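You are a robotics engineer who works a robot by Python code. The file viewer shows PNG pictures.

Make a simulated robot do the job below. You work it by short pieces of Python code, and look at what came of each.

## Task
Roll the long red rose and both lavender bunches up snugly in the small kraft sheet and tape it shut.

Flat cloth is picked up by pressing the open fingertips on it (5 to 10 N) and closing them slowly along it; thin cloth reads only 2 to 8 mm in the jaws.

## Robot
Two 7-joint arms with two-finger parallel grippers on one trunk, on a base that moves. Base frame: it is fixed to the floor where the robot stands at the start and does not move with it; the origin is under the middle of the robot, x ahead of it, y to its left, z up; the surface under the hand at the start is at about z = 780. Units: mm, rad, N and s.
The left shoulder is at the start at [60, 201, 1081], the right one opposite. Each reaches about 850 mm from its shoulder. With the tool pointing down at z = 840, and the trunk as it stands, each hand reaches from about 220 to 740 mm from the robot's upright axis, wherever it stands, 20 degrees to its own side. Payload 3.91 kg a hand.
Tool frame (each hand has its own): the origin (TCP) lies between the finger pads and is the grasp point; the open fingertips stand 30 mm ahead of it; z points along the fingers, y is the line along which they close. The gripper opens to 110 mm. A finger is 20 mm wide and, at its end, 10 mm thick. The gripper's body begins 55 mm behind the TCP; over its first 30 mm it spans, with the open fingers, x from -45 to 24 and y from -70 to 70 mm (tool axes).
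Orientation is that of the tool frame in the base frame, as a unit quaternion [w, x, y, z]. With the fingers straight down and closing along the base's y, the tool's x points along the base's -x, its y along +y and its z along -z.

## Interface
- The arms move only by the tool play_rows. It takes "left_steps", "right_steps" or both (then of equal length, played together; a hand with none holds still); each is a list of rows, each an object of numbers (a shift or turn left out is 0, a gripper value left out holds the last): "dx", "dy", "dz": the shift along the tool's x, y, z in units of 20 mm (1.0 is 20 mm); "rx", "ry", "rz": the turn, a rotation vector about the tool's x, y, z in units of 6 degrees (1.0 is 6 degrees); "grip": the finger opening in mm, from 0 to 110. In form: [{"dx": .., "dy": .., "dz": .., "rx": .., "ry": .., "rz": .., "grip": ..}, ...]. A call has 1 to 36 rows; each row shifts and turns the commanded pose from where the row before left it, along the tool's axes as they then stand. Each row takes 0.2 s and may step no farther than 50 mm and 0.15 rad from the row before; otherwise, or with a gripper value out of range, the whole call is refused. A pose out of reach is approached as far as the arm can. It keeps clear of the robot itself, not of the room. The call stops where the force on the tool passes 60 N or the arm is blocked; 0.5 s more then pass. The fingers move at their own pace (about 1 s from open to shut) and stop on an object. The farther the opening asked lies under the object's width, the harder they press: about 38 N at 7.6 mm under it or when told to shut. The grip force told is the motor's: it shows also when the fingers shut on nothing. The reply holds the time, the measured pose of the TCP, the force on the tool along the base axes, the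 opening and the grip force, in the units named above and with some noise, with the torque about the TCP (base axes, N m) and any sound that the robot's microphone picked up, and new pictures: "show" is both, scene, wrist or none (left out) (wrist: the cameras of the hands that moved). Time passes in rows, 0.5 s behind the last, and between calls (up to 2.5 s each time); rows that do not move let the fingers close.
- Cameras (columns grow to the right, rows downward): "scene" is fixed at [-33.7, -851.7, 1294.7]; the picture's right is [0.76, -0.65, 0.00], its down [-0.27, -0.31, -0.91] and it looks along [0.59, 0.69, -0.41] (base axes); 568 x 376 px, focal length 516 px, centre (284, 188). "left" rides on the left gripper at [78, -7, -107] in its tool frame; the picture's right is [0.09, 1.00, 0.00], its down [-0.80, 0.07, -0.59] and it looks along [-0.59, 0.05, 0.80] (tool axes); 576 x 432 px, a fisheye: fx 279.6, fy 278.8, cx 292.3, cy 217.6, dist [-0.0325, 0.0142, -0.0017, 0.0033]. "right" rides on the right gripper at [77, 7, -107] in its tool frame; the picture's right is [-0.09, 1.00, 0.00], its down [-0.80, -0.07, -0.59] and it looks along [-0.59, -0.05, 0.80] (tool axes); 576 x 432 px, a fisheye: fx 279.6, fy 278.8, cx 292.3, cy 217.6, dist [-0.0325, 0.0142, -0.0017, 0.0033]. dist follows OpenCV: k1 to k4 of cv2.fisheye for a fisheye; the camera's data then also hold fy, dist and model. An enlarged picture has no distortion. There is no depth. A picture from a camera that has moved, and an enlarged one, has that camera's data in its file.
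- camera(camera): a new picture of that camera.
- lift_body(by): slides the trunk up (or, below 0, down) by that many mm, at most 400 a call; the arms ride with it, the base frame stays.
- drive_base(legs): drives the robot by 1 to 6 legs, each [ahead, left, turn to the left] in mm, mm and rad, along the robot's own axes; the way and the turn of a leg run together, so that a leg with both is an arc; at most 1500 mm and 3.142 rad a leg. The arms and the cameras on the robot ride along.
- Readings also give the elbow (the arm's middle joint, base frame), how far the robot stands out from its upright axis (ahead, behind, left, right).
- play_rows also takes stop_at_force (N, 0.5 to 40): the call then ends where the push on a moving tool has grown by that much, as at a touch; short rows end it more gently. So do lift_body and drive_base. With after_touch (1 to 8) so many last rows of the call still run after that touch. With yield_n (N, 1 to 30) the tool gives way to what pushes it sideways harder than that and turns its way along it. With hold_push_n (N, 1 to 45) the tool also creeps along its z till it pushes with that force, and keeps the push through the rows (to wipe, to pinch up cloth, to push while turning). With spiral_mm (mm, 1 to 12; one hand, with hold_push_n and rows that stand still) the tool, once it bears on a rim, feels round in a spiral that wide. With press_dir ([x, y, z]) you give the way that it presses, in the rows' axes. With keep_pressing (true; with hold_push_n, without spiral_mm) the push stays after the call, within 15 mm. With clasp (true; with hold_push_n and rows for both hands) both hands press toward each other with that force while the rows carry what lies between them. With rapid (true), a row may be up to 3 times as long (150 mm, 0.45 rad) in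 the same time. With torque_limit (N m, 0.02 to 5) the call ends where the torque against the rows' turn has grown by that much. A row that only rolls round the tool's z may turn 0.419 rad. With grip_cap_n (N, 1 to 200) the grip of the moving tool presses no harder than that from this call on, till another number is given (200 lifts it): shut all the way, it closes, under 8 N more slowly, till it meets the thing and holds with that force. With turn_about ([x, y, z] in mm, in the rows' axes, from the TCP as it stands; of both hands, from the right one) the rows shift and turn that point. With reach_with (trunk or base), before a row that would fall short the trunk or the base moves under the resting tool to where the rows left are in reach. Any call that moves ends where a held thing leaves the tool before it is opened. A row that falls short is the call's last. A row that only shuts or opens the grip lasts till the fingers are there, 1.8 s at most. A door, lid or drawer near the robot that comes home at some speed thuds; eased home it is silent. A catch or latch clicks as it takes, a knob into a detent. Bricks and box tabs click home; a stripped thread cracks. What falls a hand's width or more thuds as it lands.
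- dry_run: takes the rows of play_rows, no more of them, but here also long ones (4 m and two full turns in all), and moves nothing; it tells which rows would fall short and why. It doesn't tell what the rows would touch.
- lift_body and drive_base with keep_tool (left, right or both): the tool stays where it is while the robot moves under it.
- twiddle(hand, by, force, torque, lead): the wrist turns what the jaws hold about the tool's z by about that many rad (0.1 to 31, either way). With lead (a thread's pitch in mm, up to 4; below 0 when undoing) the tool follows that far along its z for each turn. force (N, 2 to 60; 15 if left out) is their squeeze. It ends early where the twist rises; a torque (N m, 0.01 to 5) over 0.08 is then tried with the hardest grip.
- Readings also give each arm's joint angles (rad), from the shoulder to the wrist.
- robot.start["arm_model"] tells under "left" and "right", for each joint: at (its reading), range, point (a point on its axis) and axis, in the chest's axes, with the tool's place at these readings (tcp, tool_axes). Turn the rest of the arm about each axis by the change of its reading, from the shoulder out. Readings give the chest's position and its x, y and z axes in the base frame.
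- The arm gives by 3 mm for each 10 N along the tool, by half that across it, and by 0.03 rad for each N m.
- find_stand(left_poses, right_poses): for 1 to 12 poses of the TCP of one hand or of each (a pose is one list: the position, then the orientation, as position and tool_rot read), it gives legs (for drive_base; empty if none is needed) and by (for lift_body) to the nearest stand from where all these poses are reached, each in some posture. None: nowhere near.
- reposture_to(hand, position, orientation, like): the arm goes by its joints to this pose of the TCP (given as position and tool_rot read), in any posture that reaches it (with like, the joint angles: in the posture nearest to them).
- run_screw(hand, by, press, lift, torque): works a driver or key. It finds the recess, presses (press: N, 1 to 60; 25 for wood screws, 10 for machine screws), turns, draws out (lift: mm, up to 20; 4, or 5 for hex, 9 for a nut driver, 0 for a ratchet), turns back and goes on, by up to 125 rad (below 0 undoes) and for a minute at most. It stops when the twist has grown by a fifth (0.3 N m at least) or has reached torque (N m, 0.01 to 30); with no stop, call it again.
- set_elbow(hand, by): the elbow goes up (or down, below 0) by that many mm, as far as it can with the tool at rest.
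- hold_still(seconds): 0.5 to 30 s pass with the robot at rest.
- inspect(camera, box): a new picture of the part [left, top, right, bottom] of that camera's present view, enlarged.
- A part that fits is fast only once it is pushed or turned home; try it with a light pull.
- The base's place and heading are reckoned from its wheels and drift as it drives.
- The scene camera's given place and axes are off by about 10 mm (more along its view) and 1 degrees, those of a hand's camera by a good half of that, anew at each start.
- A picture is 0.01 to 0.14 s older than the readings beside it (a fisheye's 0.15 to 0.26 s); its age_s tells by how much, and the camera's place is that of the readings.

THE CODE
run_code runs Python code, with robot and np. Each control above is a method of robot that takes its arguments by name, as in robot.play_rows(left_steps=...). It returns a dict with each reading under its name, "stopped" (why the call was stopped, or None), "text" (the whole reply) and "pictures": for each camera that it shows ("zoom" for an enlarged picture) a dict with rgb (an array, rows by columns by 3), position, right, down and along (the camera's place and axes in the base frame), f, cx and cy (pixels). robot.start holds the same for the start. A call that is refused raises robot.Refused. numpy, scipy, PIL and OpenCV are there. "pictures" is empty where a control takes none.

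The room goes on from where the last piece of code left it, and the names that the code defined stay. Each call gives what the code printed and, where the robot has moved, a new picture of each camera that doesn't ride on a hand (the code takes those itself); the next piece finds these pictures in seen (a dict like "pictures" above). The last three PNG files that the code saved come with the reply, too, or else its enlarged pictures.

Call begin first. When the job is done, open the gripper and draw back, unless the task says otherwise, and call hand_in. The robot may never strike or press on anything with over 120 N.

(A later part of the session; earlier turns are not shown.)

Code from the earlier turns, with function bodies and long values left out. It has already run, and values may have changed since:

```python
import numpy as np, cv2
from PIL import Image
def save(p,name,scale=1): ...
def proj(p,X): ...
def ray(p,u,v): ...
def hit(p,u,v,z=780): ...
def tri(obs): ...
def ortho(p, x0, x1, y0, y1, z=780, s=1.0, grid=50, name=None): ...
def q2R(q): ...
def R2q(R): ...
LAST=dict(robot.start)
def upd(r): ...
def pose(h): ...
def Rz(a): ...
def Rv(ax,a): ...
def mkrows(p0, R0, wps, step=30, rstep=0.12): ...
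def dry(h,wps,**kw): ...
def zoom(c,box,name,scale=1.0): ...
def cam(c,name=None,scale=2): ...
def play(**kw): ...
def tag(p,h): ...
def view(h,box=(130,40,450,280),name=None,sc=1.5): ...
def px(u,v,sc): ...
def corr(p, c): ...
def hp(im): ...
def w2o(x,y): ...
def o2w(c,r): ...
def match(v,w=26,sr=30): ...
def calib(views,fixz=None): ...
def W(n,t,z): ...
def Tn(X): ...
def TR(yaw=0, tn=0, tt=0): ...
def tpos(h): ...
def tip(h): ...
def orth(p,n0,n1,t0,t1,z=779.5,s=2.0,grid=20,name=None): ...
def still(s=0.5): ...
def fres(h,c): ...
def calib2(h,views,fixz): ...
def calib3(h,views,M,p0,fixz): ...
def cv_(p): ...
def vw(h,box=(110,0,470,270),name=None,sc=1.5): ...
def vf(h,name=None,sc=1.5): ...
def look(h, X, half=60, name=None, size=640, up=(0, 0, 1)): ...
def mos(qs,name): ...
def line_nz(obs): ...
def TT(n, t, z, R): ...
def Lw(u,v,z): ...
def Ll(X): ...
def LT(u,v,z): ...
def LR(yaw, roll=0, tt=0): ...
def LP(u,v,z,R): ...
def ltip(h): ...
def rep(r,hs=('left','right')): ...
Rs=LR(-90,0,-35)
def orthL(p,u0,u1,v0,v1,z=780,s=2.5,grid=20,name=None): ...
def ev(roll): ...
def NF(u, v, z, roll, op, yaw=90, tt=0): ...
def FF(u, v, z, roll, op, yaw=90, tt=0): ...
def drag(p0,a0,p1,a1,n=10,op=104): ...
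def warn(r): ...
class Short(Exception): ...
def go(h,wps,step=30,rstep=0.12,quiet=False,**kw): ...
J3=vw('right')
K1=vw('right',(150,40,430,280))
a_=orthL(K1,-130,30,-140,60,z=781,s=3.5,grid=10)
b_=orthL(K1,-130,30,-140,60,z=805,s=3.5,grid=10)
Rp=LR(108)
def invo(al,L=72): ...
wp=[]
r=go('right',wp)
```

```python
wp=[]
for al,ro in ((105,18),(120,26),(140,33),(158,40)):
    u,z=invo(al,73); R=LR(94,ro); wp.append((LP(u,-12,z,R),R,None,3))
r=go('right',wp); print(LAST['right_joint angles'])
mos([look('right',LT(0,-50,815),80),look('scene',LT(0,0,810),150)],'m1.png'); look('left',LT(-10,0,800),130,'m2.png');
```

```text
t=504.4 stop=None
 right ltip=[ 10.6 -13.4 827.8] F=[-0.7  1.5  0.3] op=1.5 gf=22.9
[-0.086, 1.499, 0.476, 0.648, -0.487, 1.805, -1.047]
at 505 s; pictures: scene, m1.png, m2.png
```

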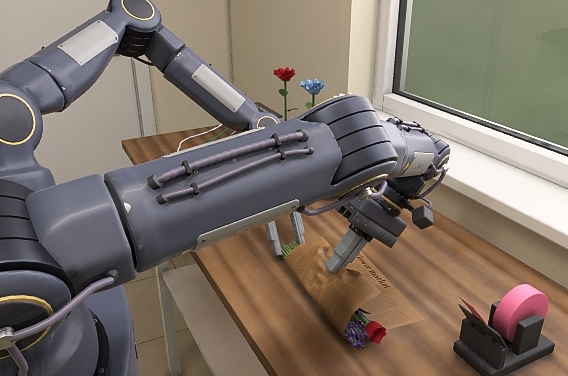

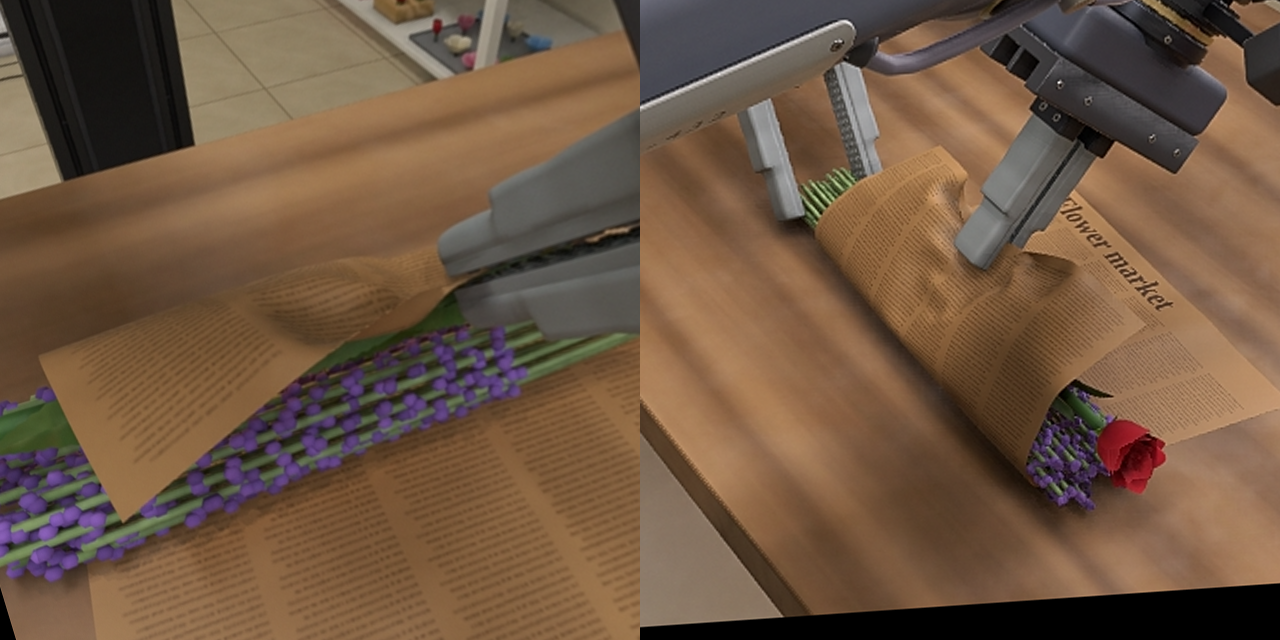

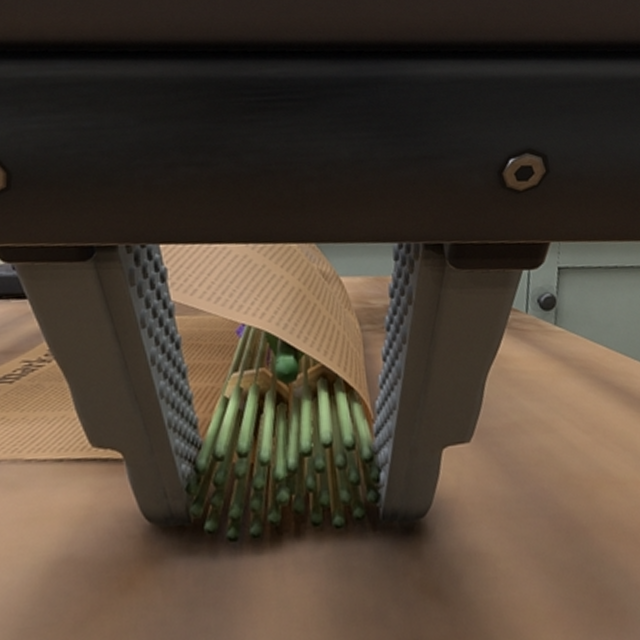

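```python
r=play(left_steps=[dict(grip=52),{},{}],grip_cap_n=200)
Rl=LR(-90,0,-22)
r=go('left',[(LP(-1,135,800,Rs),Rs,None,3),(LP(0,135,860,Rl),Rl,None,4),(LP(0,62,860,Rl),Rl,50,4),(LP(0,62,838,Rl),Rl,None,3)])
mos([look('left',LT(0,60,805),70),look('scene',LT(0,30,810),120)],'m1.png')
```

```text
t=512.3 stop=None
 left ltip=[ -0.5  61.8 838.1] F=[ 0.2 -0.3 -0.2] op=50.2 gf=0.1
at 512 s; pictures: scene, m1.png
```

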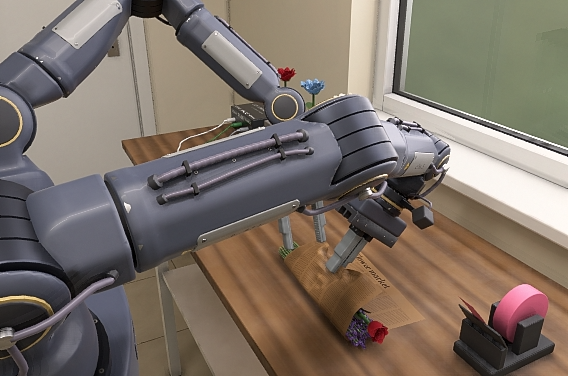

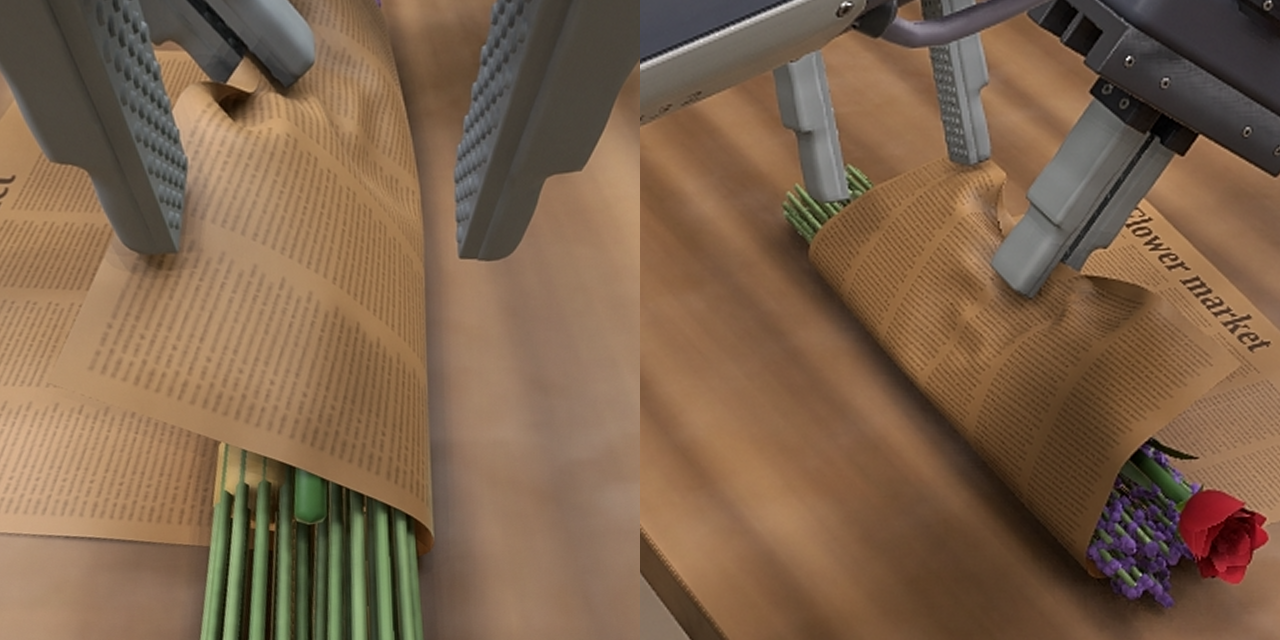

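```python
K2=vf('left',None); K1=vf('right',None)
a_=orthL(K2,-70,70,20,170,z=790,s=4,grid=10); b_=orthL(K1,-70,70,-190,-40,z=790,s=4,grid=10)
Image.fromarray(np.hstack([a_,b_])).save('o1.png')
```

```text
at 512 s; pictures: o1.png
```

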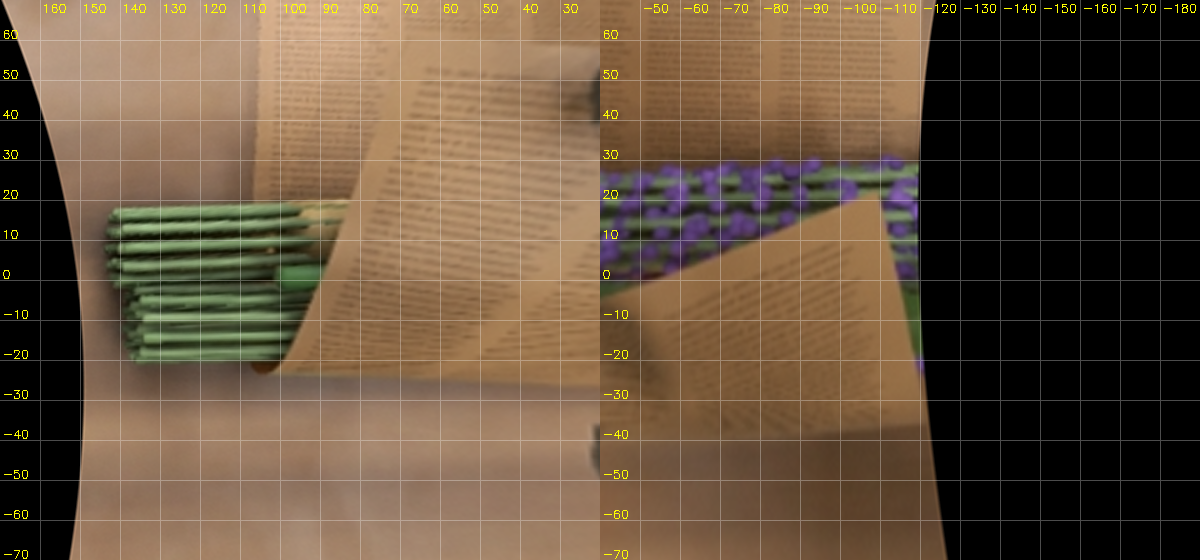

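```python
r=go('left',[(LP(0,58,828,Rl),Rl,None,2),(LP(-1,58,812,Rl),Rl,None,4)])
a1=look('left',LT(0,60,805),70)
r=play(right_steps=[dict(grip=22),{},{}],grip_cap_n=200)
R=LR(94,40)
r=go('right',[(LP(45,-20,868,R),R,None,4),(LP(30,-60,880,LR(90,10,12)),LR(90,10,12),52)])
mos([a1,look('left',LT(0,60,805),70)],'m1.png')
mos([look('right',LT(5,-40,805),90),look('scene',LT(0,0,810),150)],'m2.png')
```

```text
t=514.0 stop=None
 left ltip=[ -1.   57.3 812.3] F=[ 0.4 -0.6  0.3] op=50.2 gf=0.2
t=517.7 stop=None
 right ltip=[ 30.6 -60.9 879.3] F=[-0.6  1.1  0. ] op=51.5 gf=0.1
at 518 s; pictures: scene, m1.png, m2.png
```

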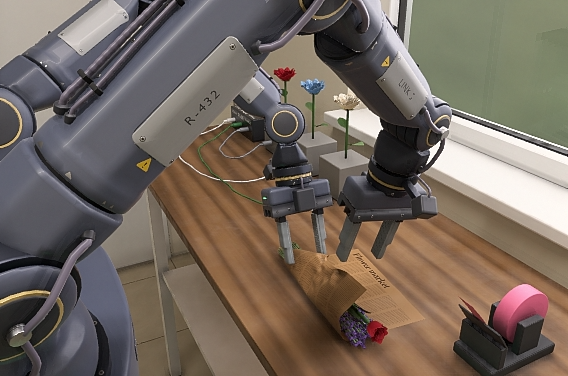

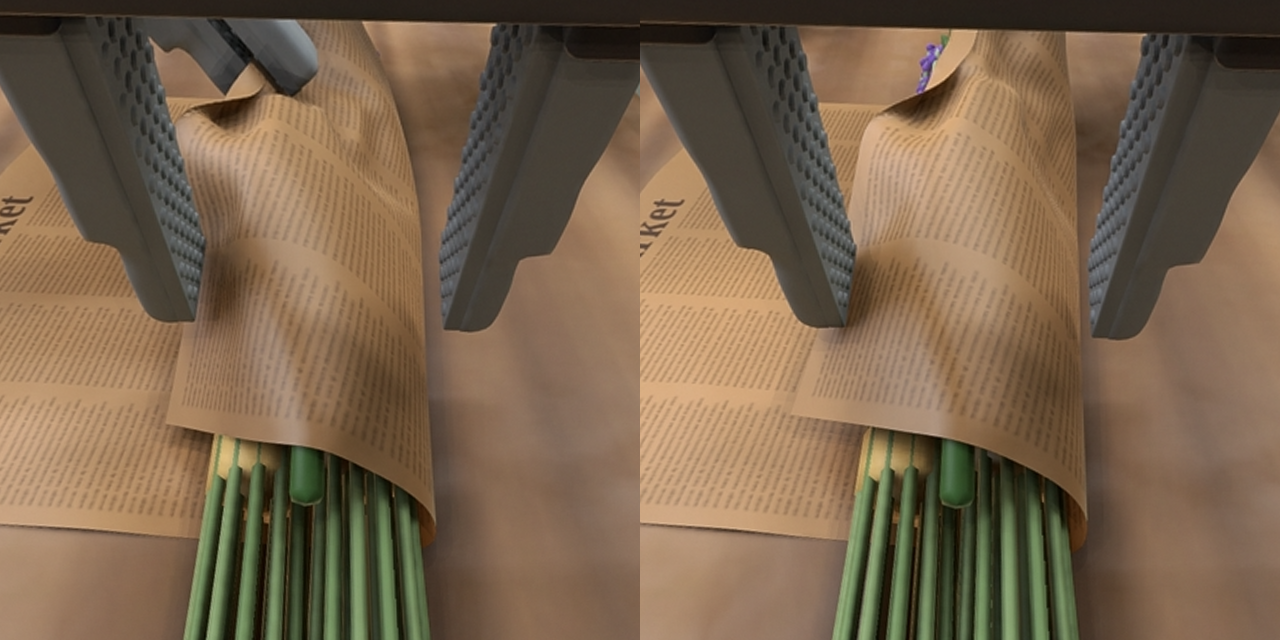

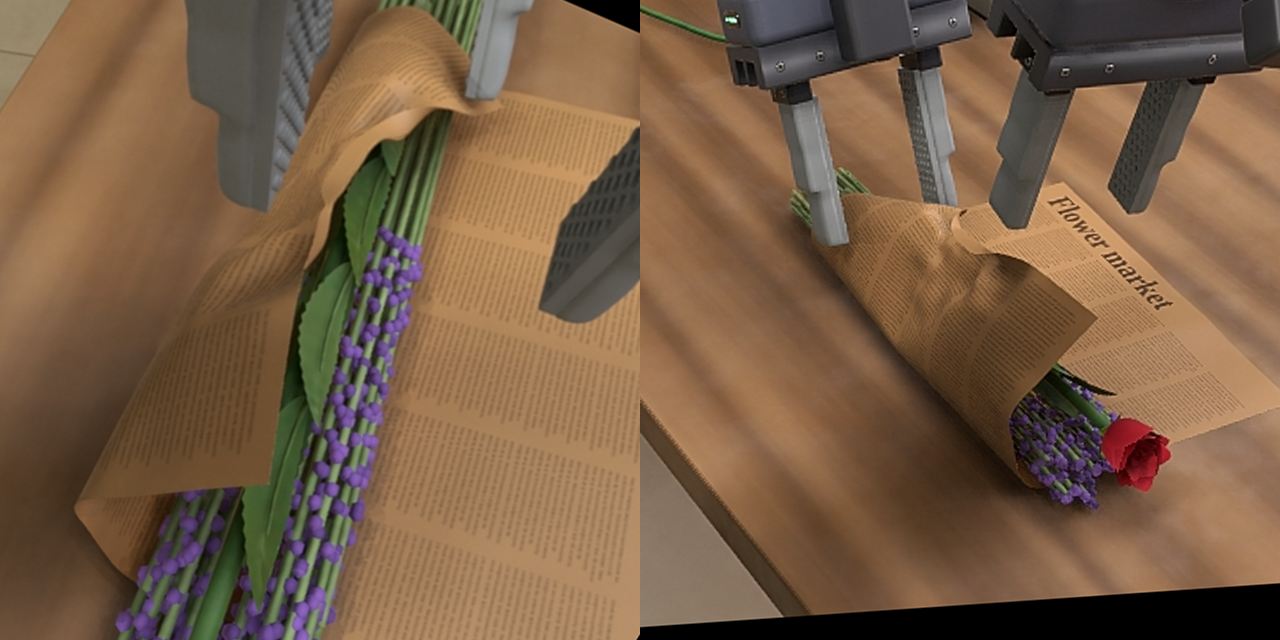

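```python
r=go('left',[(LP(0,58,800,Rl),Rl,None,4),(LP(0,58,786,Rl),Rl,None,5)])
a1=look('left',LT(0,60,800),70)
r=play(left_steps=[dict(grip=g) for g in (47,44,41,38,34,30)]+[{}]*2,grip_cap_n=9); rep(r)
mos([a1,look('left',LT(0,60,800),70)],'m1.png')
mos([look('right',LT(5,-40,805),90),look('scene',LT(0,0,810),150)],'m2.png')
```

```text
t=520.0 stop=None
 left ltip=[ -1.   57.1 787.4] F=[0.4 0.3 0.2] op=50.2 gf=0.0
t=531.6 stop=None
 left ltip=[ -0.1  57.1 787.3] F=[-0.1  0.   0.4] op=43.3 gf=6.6
 right ltip=[ 30.6 -61.1 879.5] F=[0. 0. 0.] op=51.5 gf=0.0
at 532 s; pictures: scene, m1.png, m2.png
```

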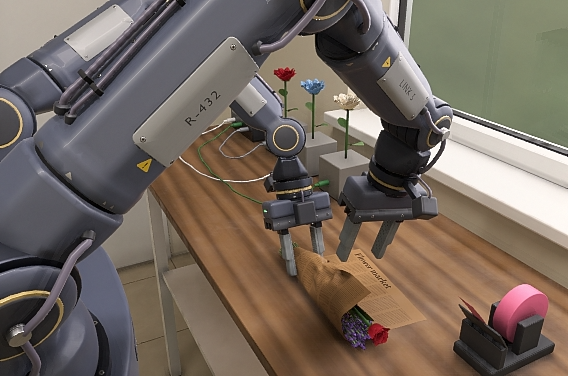

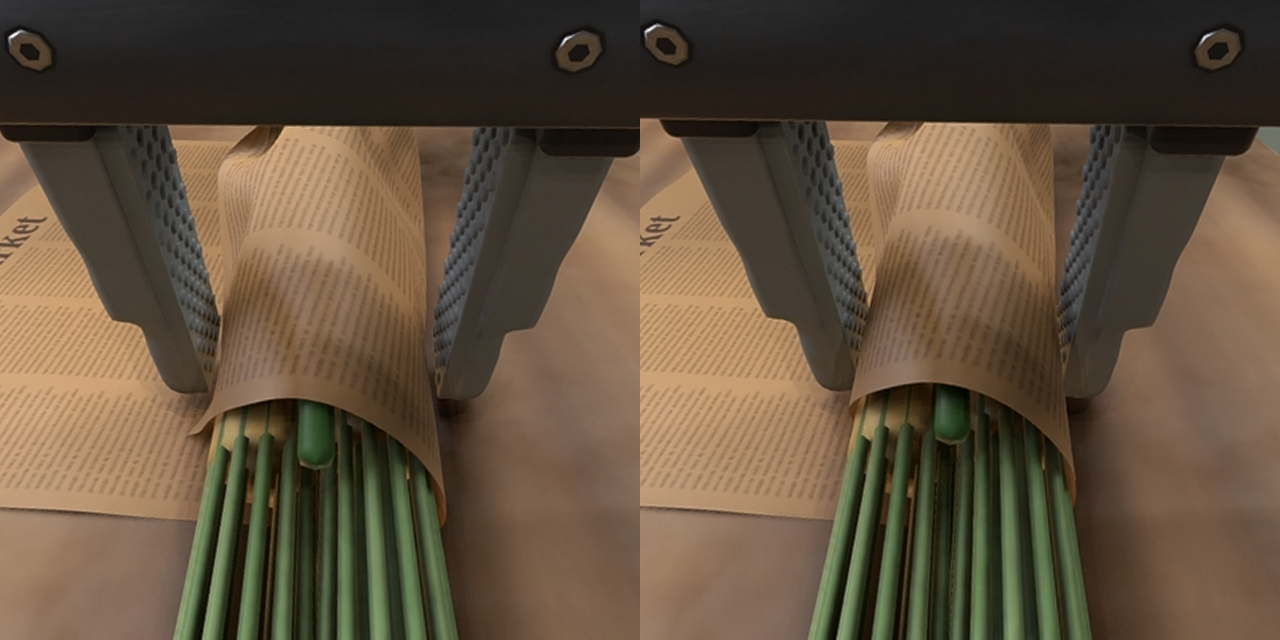

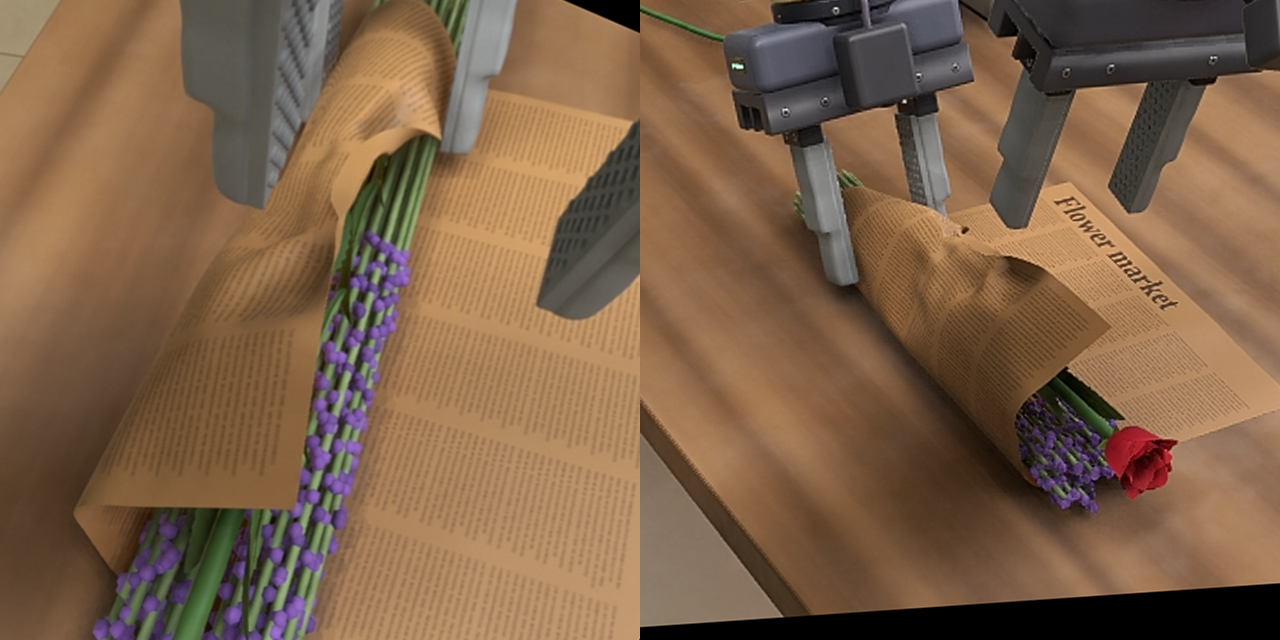

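```python
Rr_=LR(90,0,15)
r=go('right',[(LP(-5,-70,872,Rr_),Rr_,80)])
K1=vw('right',(150,30,430,280))
orthL(K1,-70,130,-200,20,z=790,s=4,grid=10,name='o1.png')
mos([look('right',LT(0,-100,805),70),look('scene',LT(0,-100,805),70)],'m2.png')
```

```text
t=533.2 stop=None
 right ltip=[ -4.6 -69.1 873.3] F=[-0.   1.3 -0.5] op=79.5 gf=0.0
at 533 s; pictures: scene, o1.png, m2.png
```

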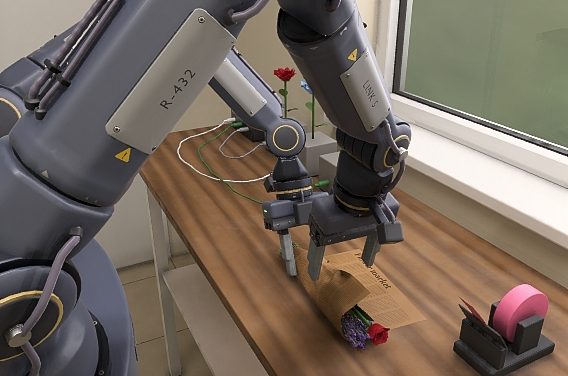

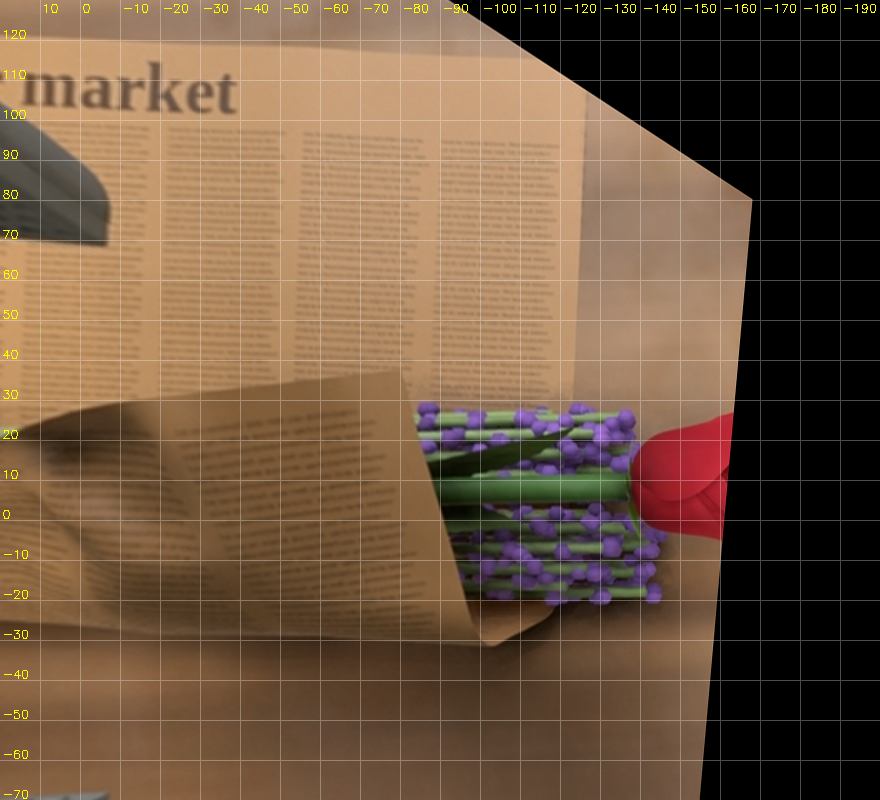

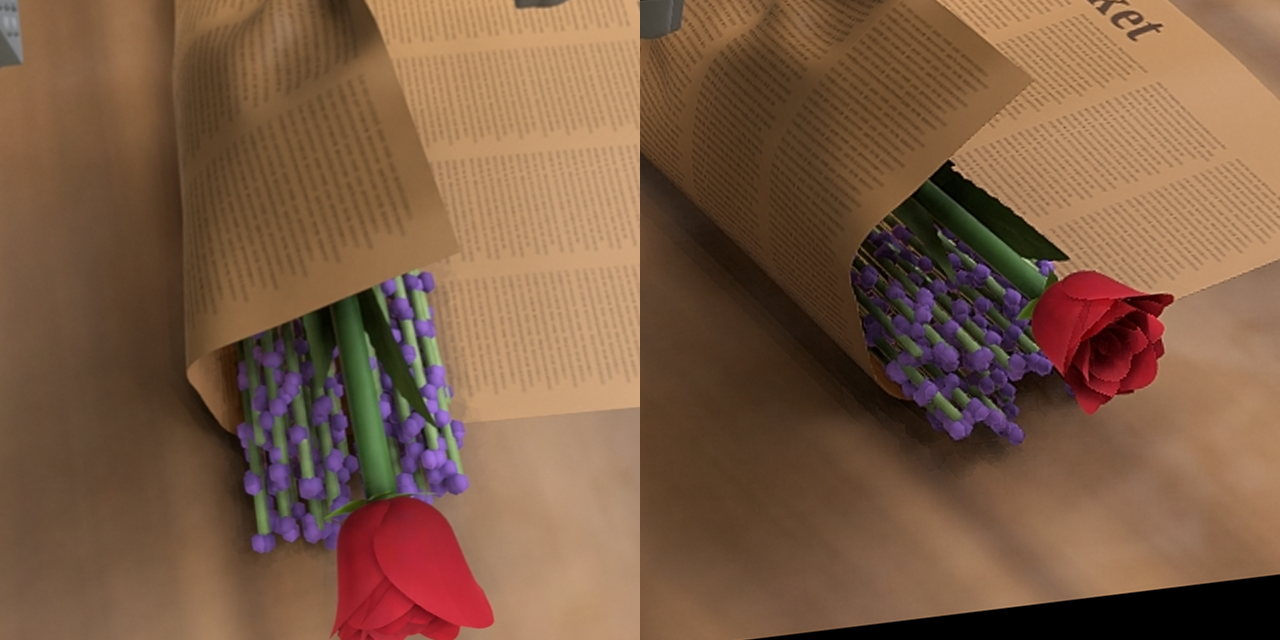

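```python
op=76
wp=[(*FF(4,-65,862,0,op,90,15),op,2)]+[(*FF(u,-65,z,0,op,90,15),None,3) for u,z in [(5,845),(7,832),(11,825),(18,819)]]
r=go('right',wp)
a1=look('right',LT(0,-80,805),70)
wp=[(*FF(u,-65,z,0,op,90,15),None,3) for u,z in [(23,811),(28,800),(28.5,791)]]
r=go('right',wp)
mos([a1,look('right',LT(0,-80,805),70)],'m1.png')
mos([look('left',LT(0,60,800),70),look('scene',LT(0,-60,805),100)],'m2.png')
```

```text
t=536.3 stop=None
 right ltip=[-20.7 -66.7 819.1] F=[-0.7  0.3  0.2] op=75.4 gf=0.2
t=538.6 stop=None
 right ltip=[ -7.9 -61.1 792.2] F=[2.4 3.1 6.1] op=76.0 gf=0.9
at 539 s; pictures: scene, m1.png, m2.png
```

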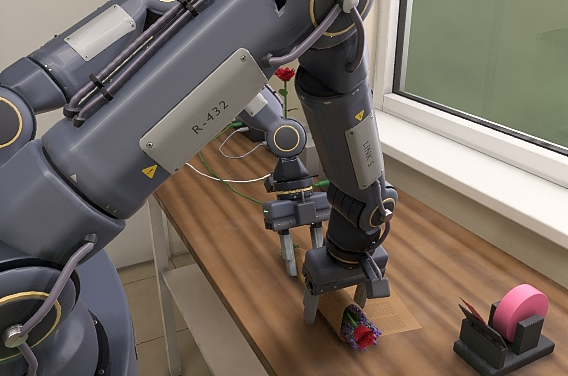

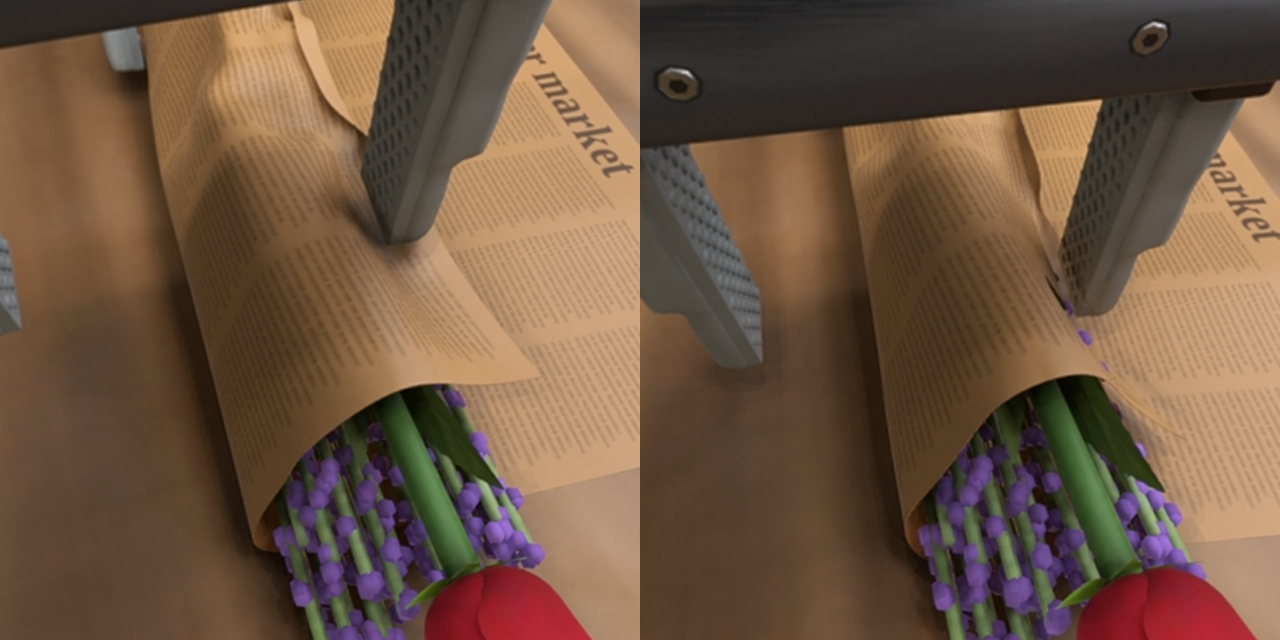

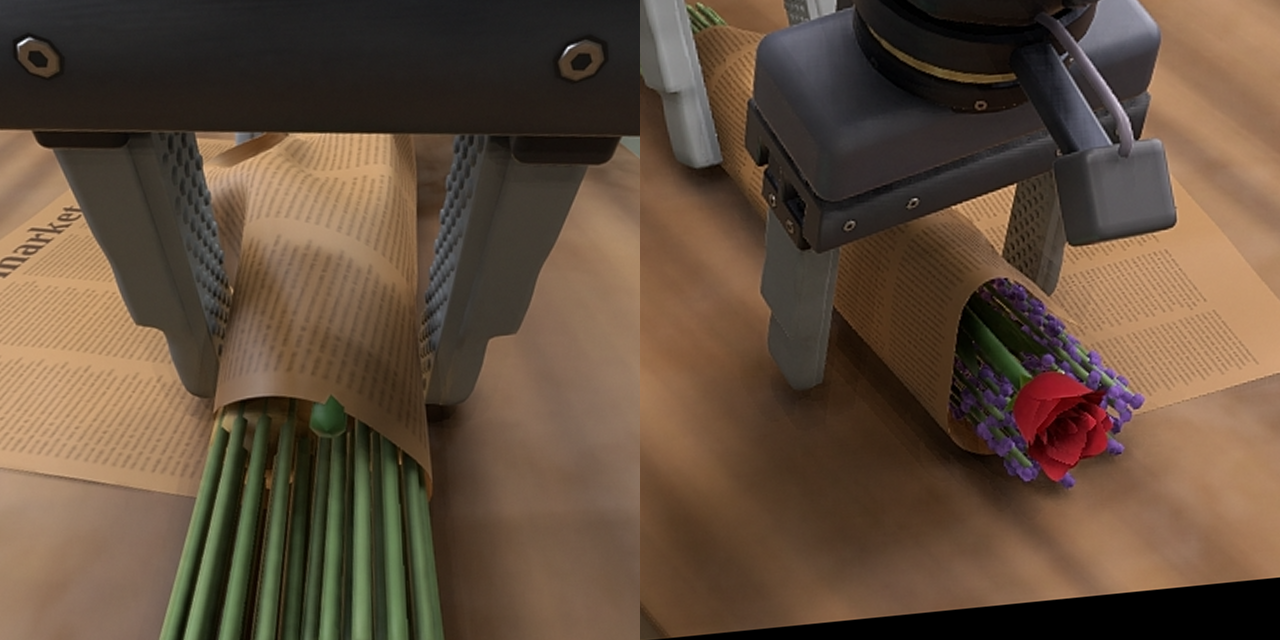

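```python
K1=vf('right',None)
a_=orthL(K1,-60,80,-190,-40,z=790,s=4,grid=10)
r=go('right',[(*FF(32,-63,797,0,op,90,15),None,3)])
K1=vf('right',None)
b_=orthL(K1,-60,80,-190,-40,z=790,s=4,grid=10)
Image.fromarray(np.hstack([a_,b_])).save('o1.png')
mos([look('right',LT(5,-110,800),60),look('scene',LT(0,-100,800),70)],'m2.png')
```

```text
t=540.4 stop=None
 right ltip=[ -7.9 -64.1 794.7] F=[ 0.8 -0.2 -0.4] op=75.7 gf=0.1
at 540 s; pictures: scene, o1.png, m2.png
```

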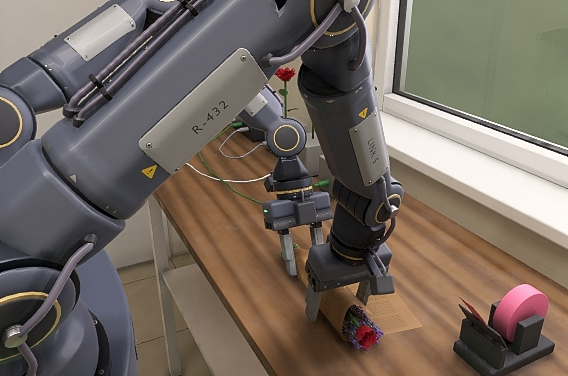

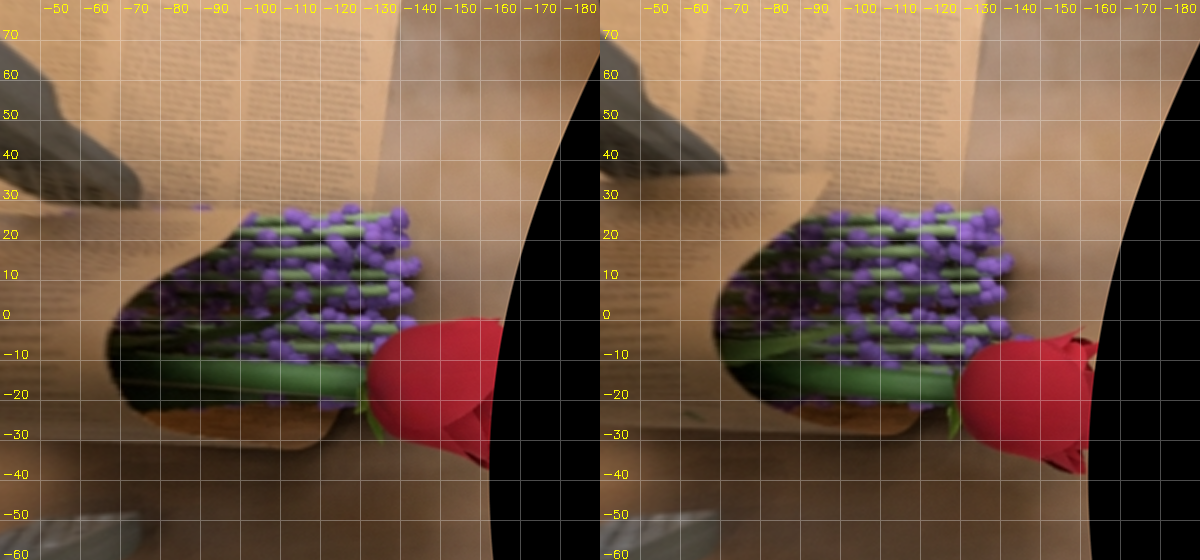

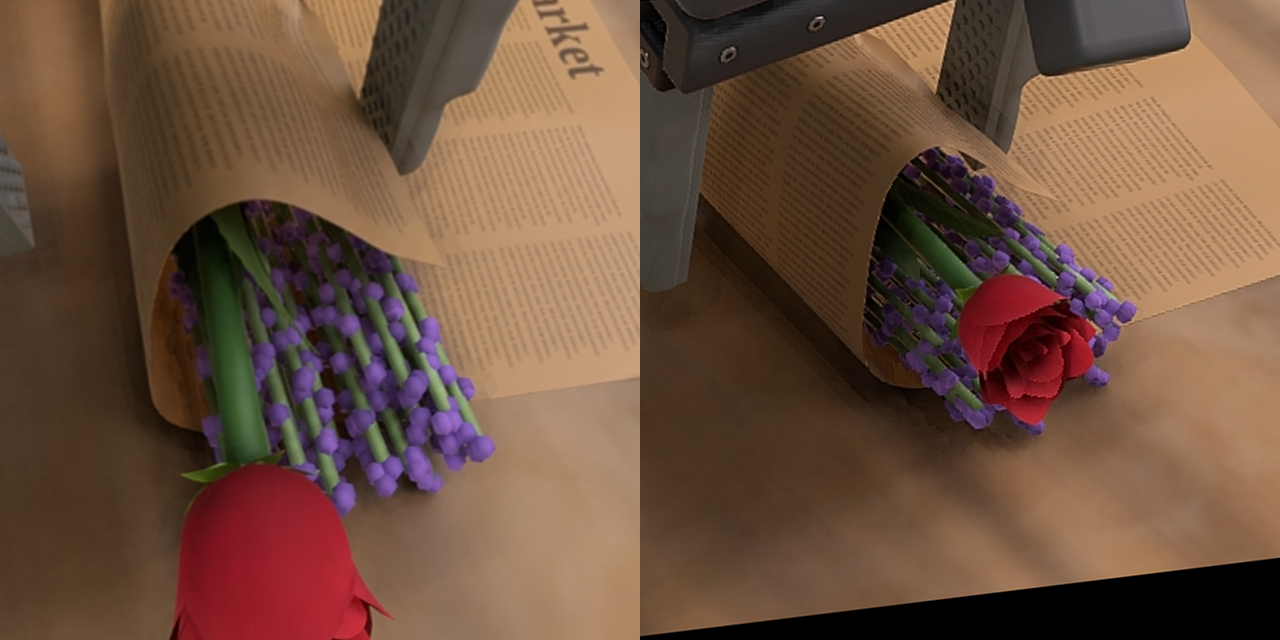

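```python
wp=[(*FF(32,-64,792,0,76,90,15),None,2)]
for o,u,z in [(70,32,791),(64,31.5,790),(58,31,789),(54,30,788),(50,28.5,787),(47,27,786.5)]:
    wp.append((*FF(u,-64,z,0,o,90,15),o,2))
r=go('right',wp)
r=play(right_steps=[dict(grip=30,dz=0.001),dict(dz=-0.001),{},{},{}],grip_cap_n=9); rep(r)
K1=vf('right',None)
orthL(K1,-60,140,-190,40,z=785,s=3.5,grid=10,name='o1.png')
mos([look('right',LT(5,-90,800),60),look('scene',LT(0,-70,800),100)],'m2.png')
look('left',LT(0,60,800),70,'m1.png');
```

```text
t=544.0 stop=None
 right ltip=[  4.5 -65.3 788.1] F=[-6.8 -0.5  3.1] op=47.5 gf=1.9
t=545.9 stop=None
 left ltip=[ -0.1  57.2 784.7] F=[0.1 0.8 0.8] op=41.6 gf=7.5
 right ltip=[  4.1 -65.3 787.8] F=[-2.2 -0.3  0.6] op=46.5 gf=7.9
at 548 s; pictures: scene, o1.png, m2.png, m1.png
```

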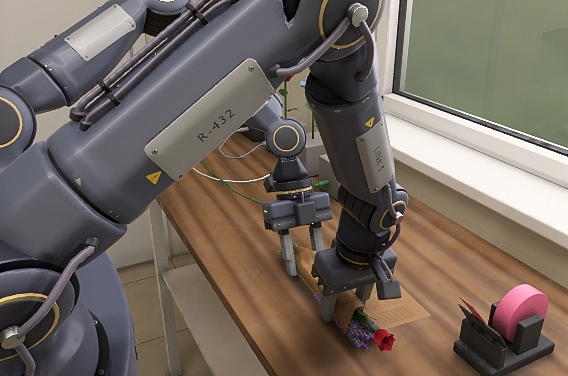

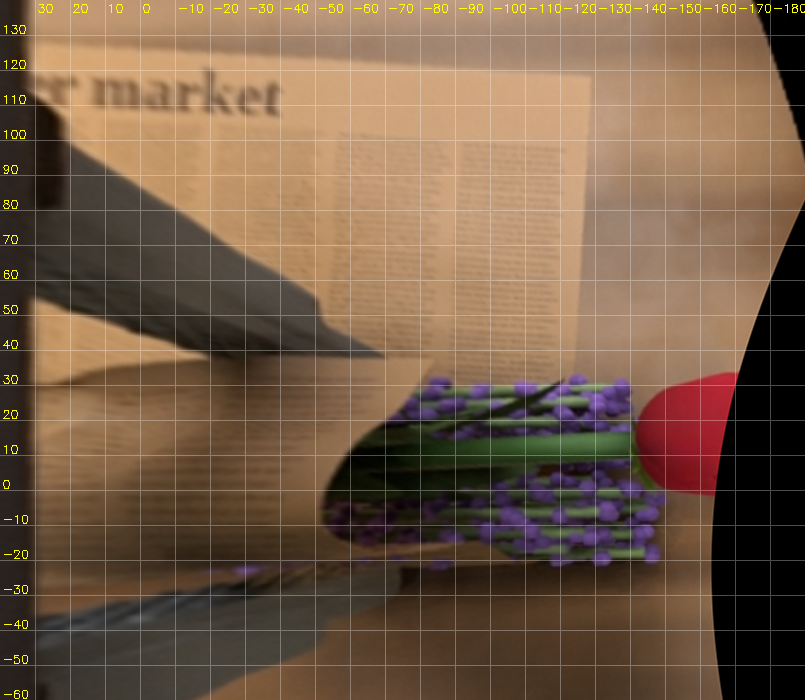

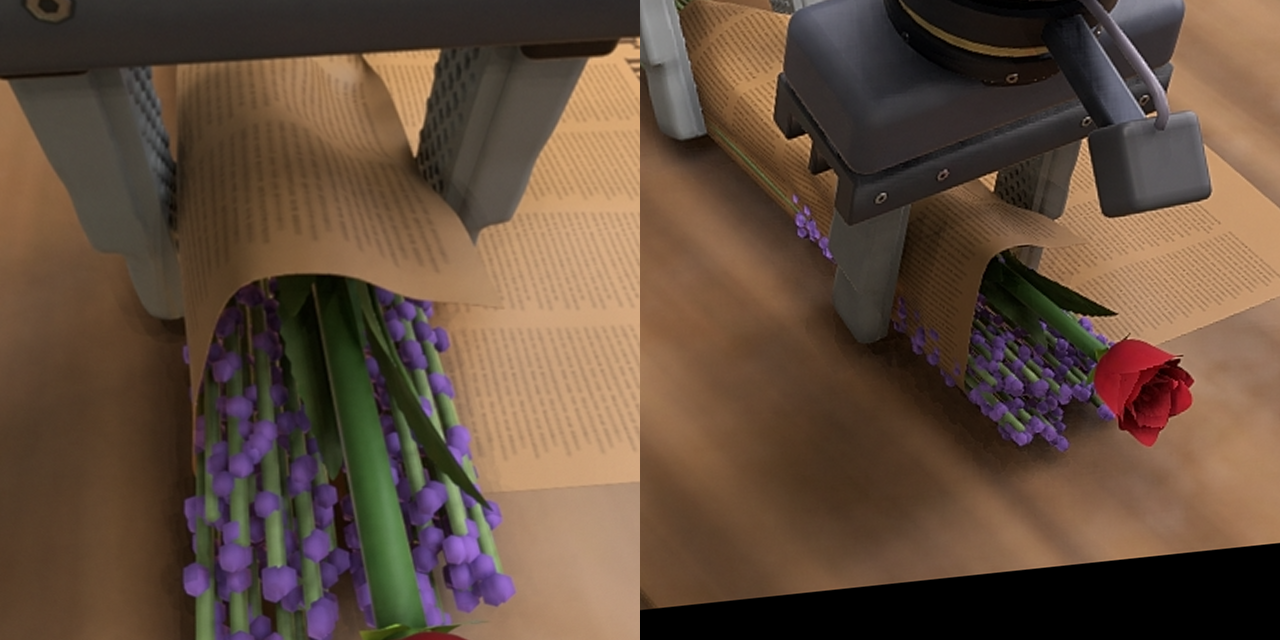

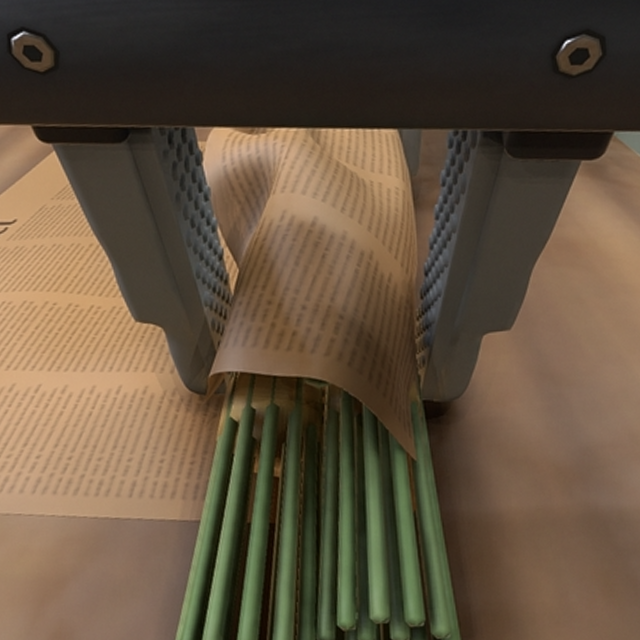

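```python
r=still(1); rep(r)
look('scene',LT(-15,20,795),110,'m1.png',size=1000)
mos([look('left',LT(-10,100,795),35),look('right',LT(-10,-115,795),35)],'m2.png')
```

```text
t=551.4 stop=None
 left ltip=[ -0.1  56.9 784.7] F=[0.2 0.4 0.6] op=41.6 gf=8.2
 right ltip=[  4.1 -65.3 787.8] F=[-2.7 -0.9 -1. ] op=46.5 gf=8.1
at 554 s; pictures: scene, m1.png, m2.png
```

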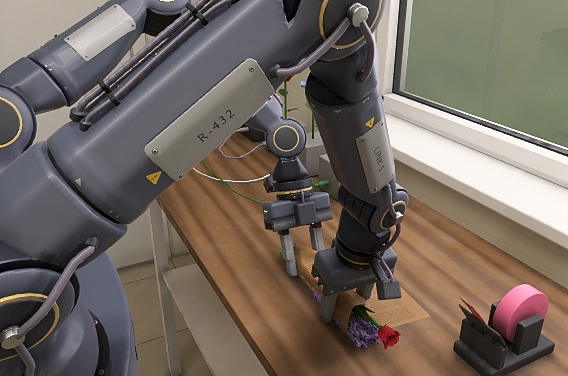

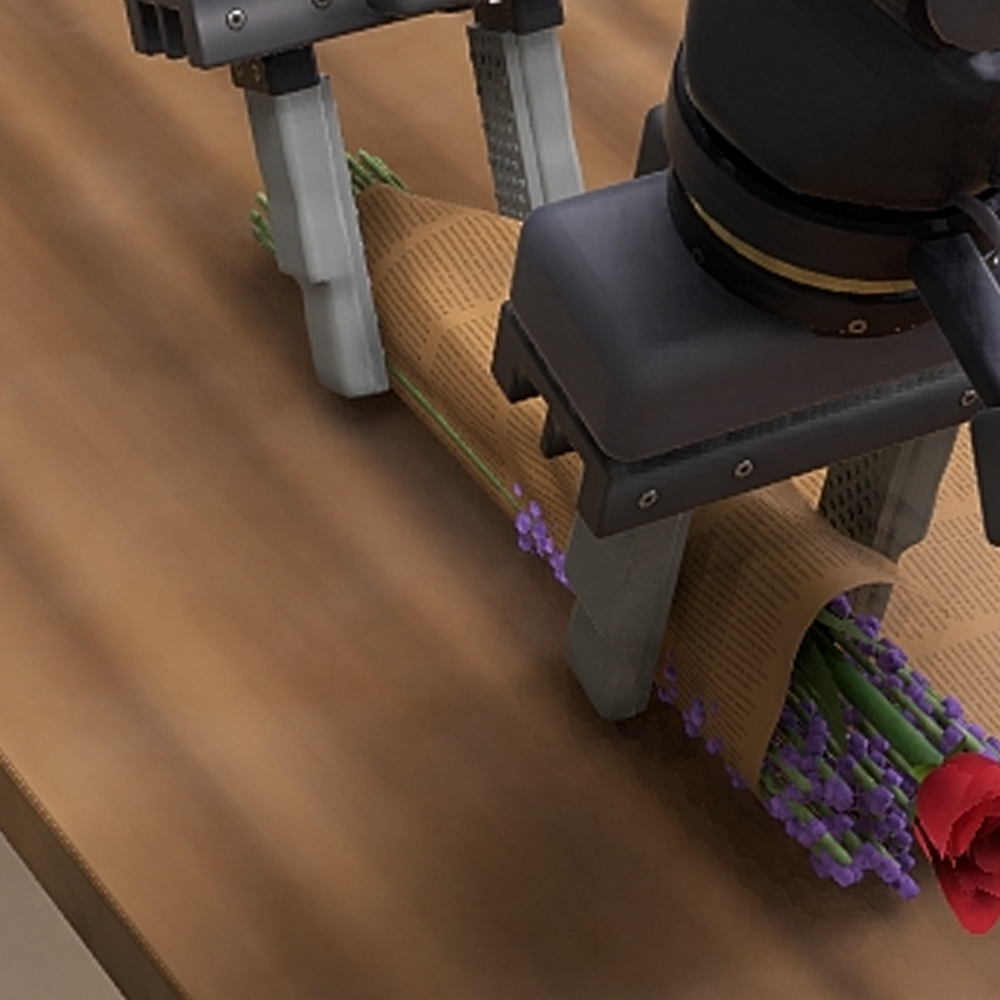

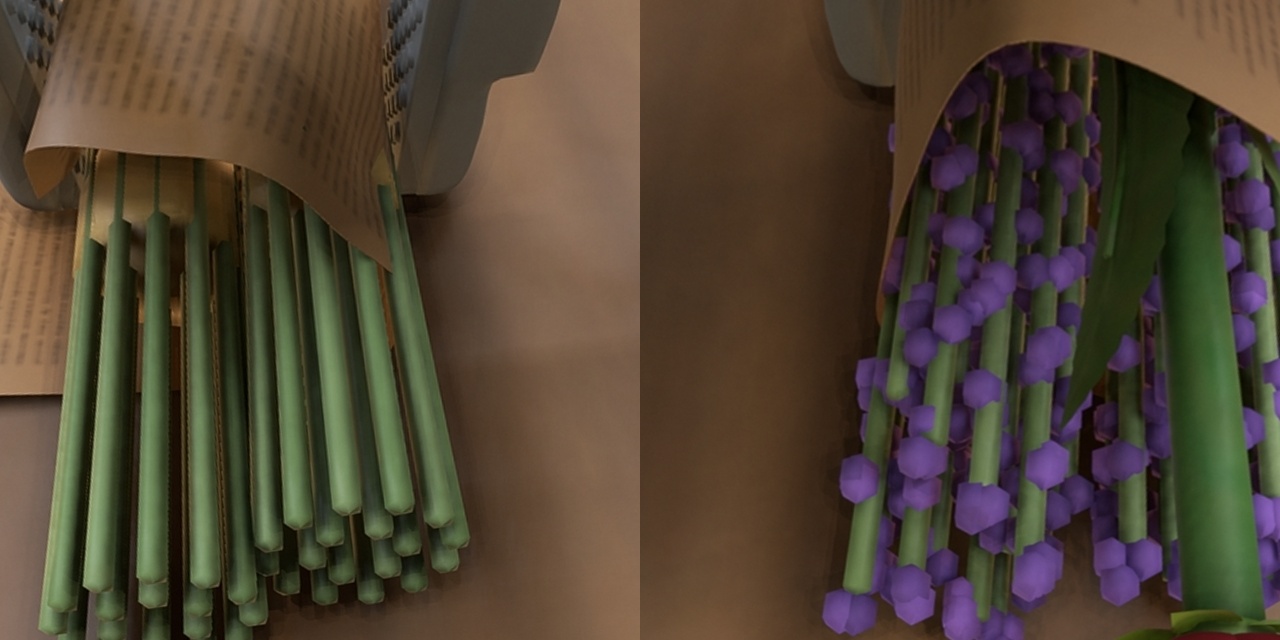

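```python
K1=vf('right','r.png')
orthL(K1,-60,80,-190,-40,z=808,s=4,grid=10,name='o1.png')
look('scene',LT(5,-130,800),70,'m1.png');
```

```text
at 557 s; pictures: r.png, o1.png, m1.png
```

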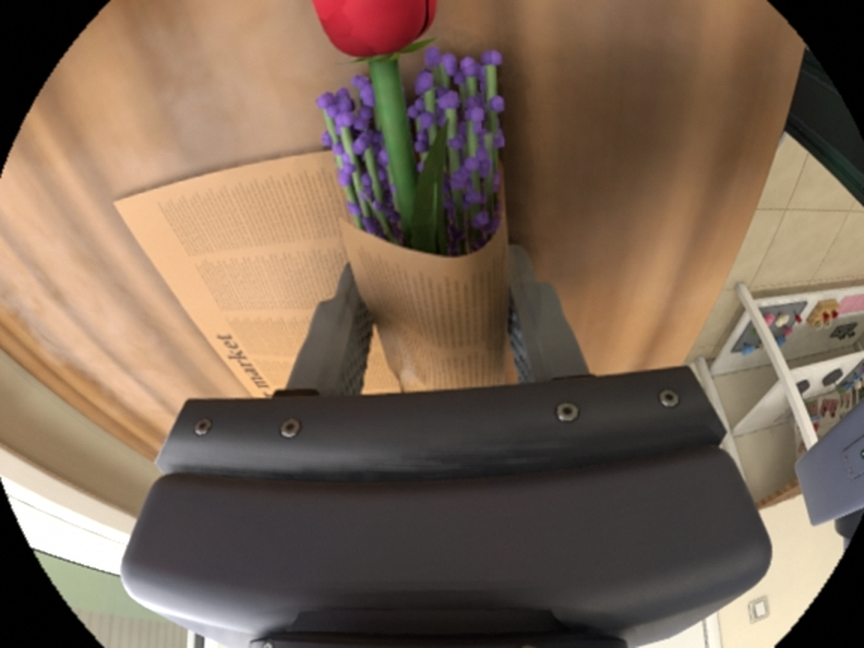

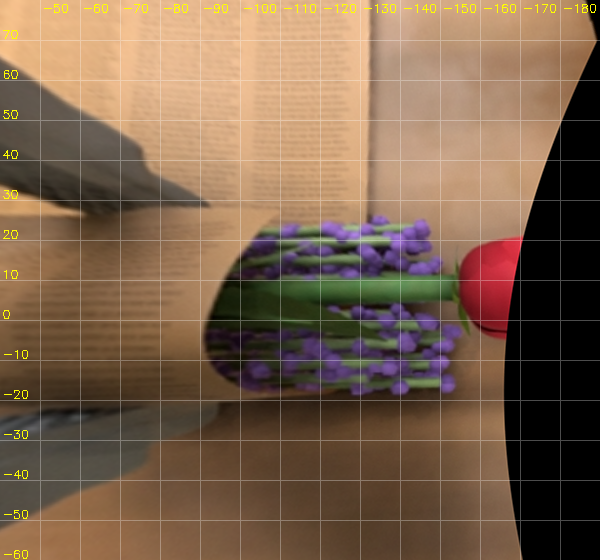

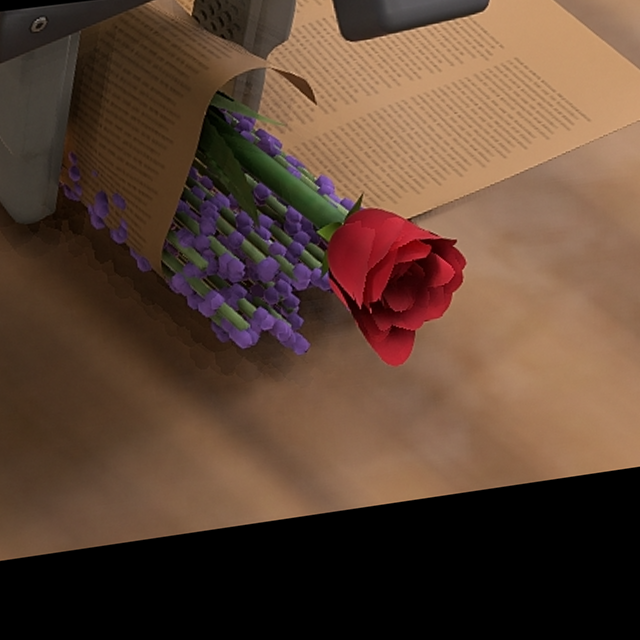

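```python
r=play(left_steps=[dict(grip=45,dz=0.001),dict(dz=-0.001),{},{},{}],right_steps=[dict(grip=50,dz=0.001),dict(dz=-0.001),{},{},{}],grip_cap_n=200); rep(r)
s1=look('scene',LT(5,-90,800),100); r=still(1); rep(r); s2=look('scene',LT(5,-90,800),100)
Image.fromarray(np.hstack([s2['rgb'],cv2.absdiff(s1['rgb'],s2['rgb'])*2])).save('m1.png')
mos([look('left',LT(0,80,800),55),look('right',LT(0,-100,800),55)],'m2.png')
```

```text
t=561.0 stop=None
 left ltip=[ -0.1  57.  784.9] F=[ 0.2  0.1 -0.2] op=45.6 gf=0.1
 right ltip=[  3.9 -65.3 787.5] F=[-0.5 -0.1 -0.4] op=50.4 gf=0.1
t=562.5 stop=None
 left ltip=[ -0.1  57.  784.9] F=[ 0.1 -0.2 -0.1] op=45.6 gf=0.1
 right ltip=[  3.7 -65.4 787.4] F=[0.2 0.  0.2] op=50.4 gf=0.7
at 563 s; pictures: scene, m1.png, m2.png
```

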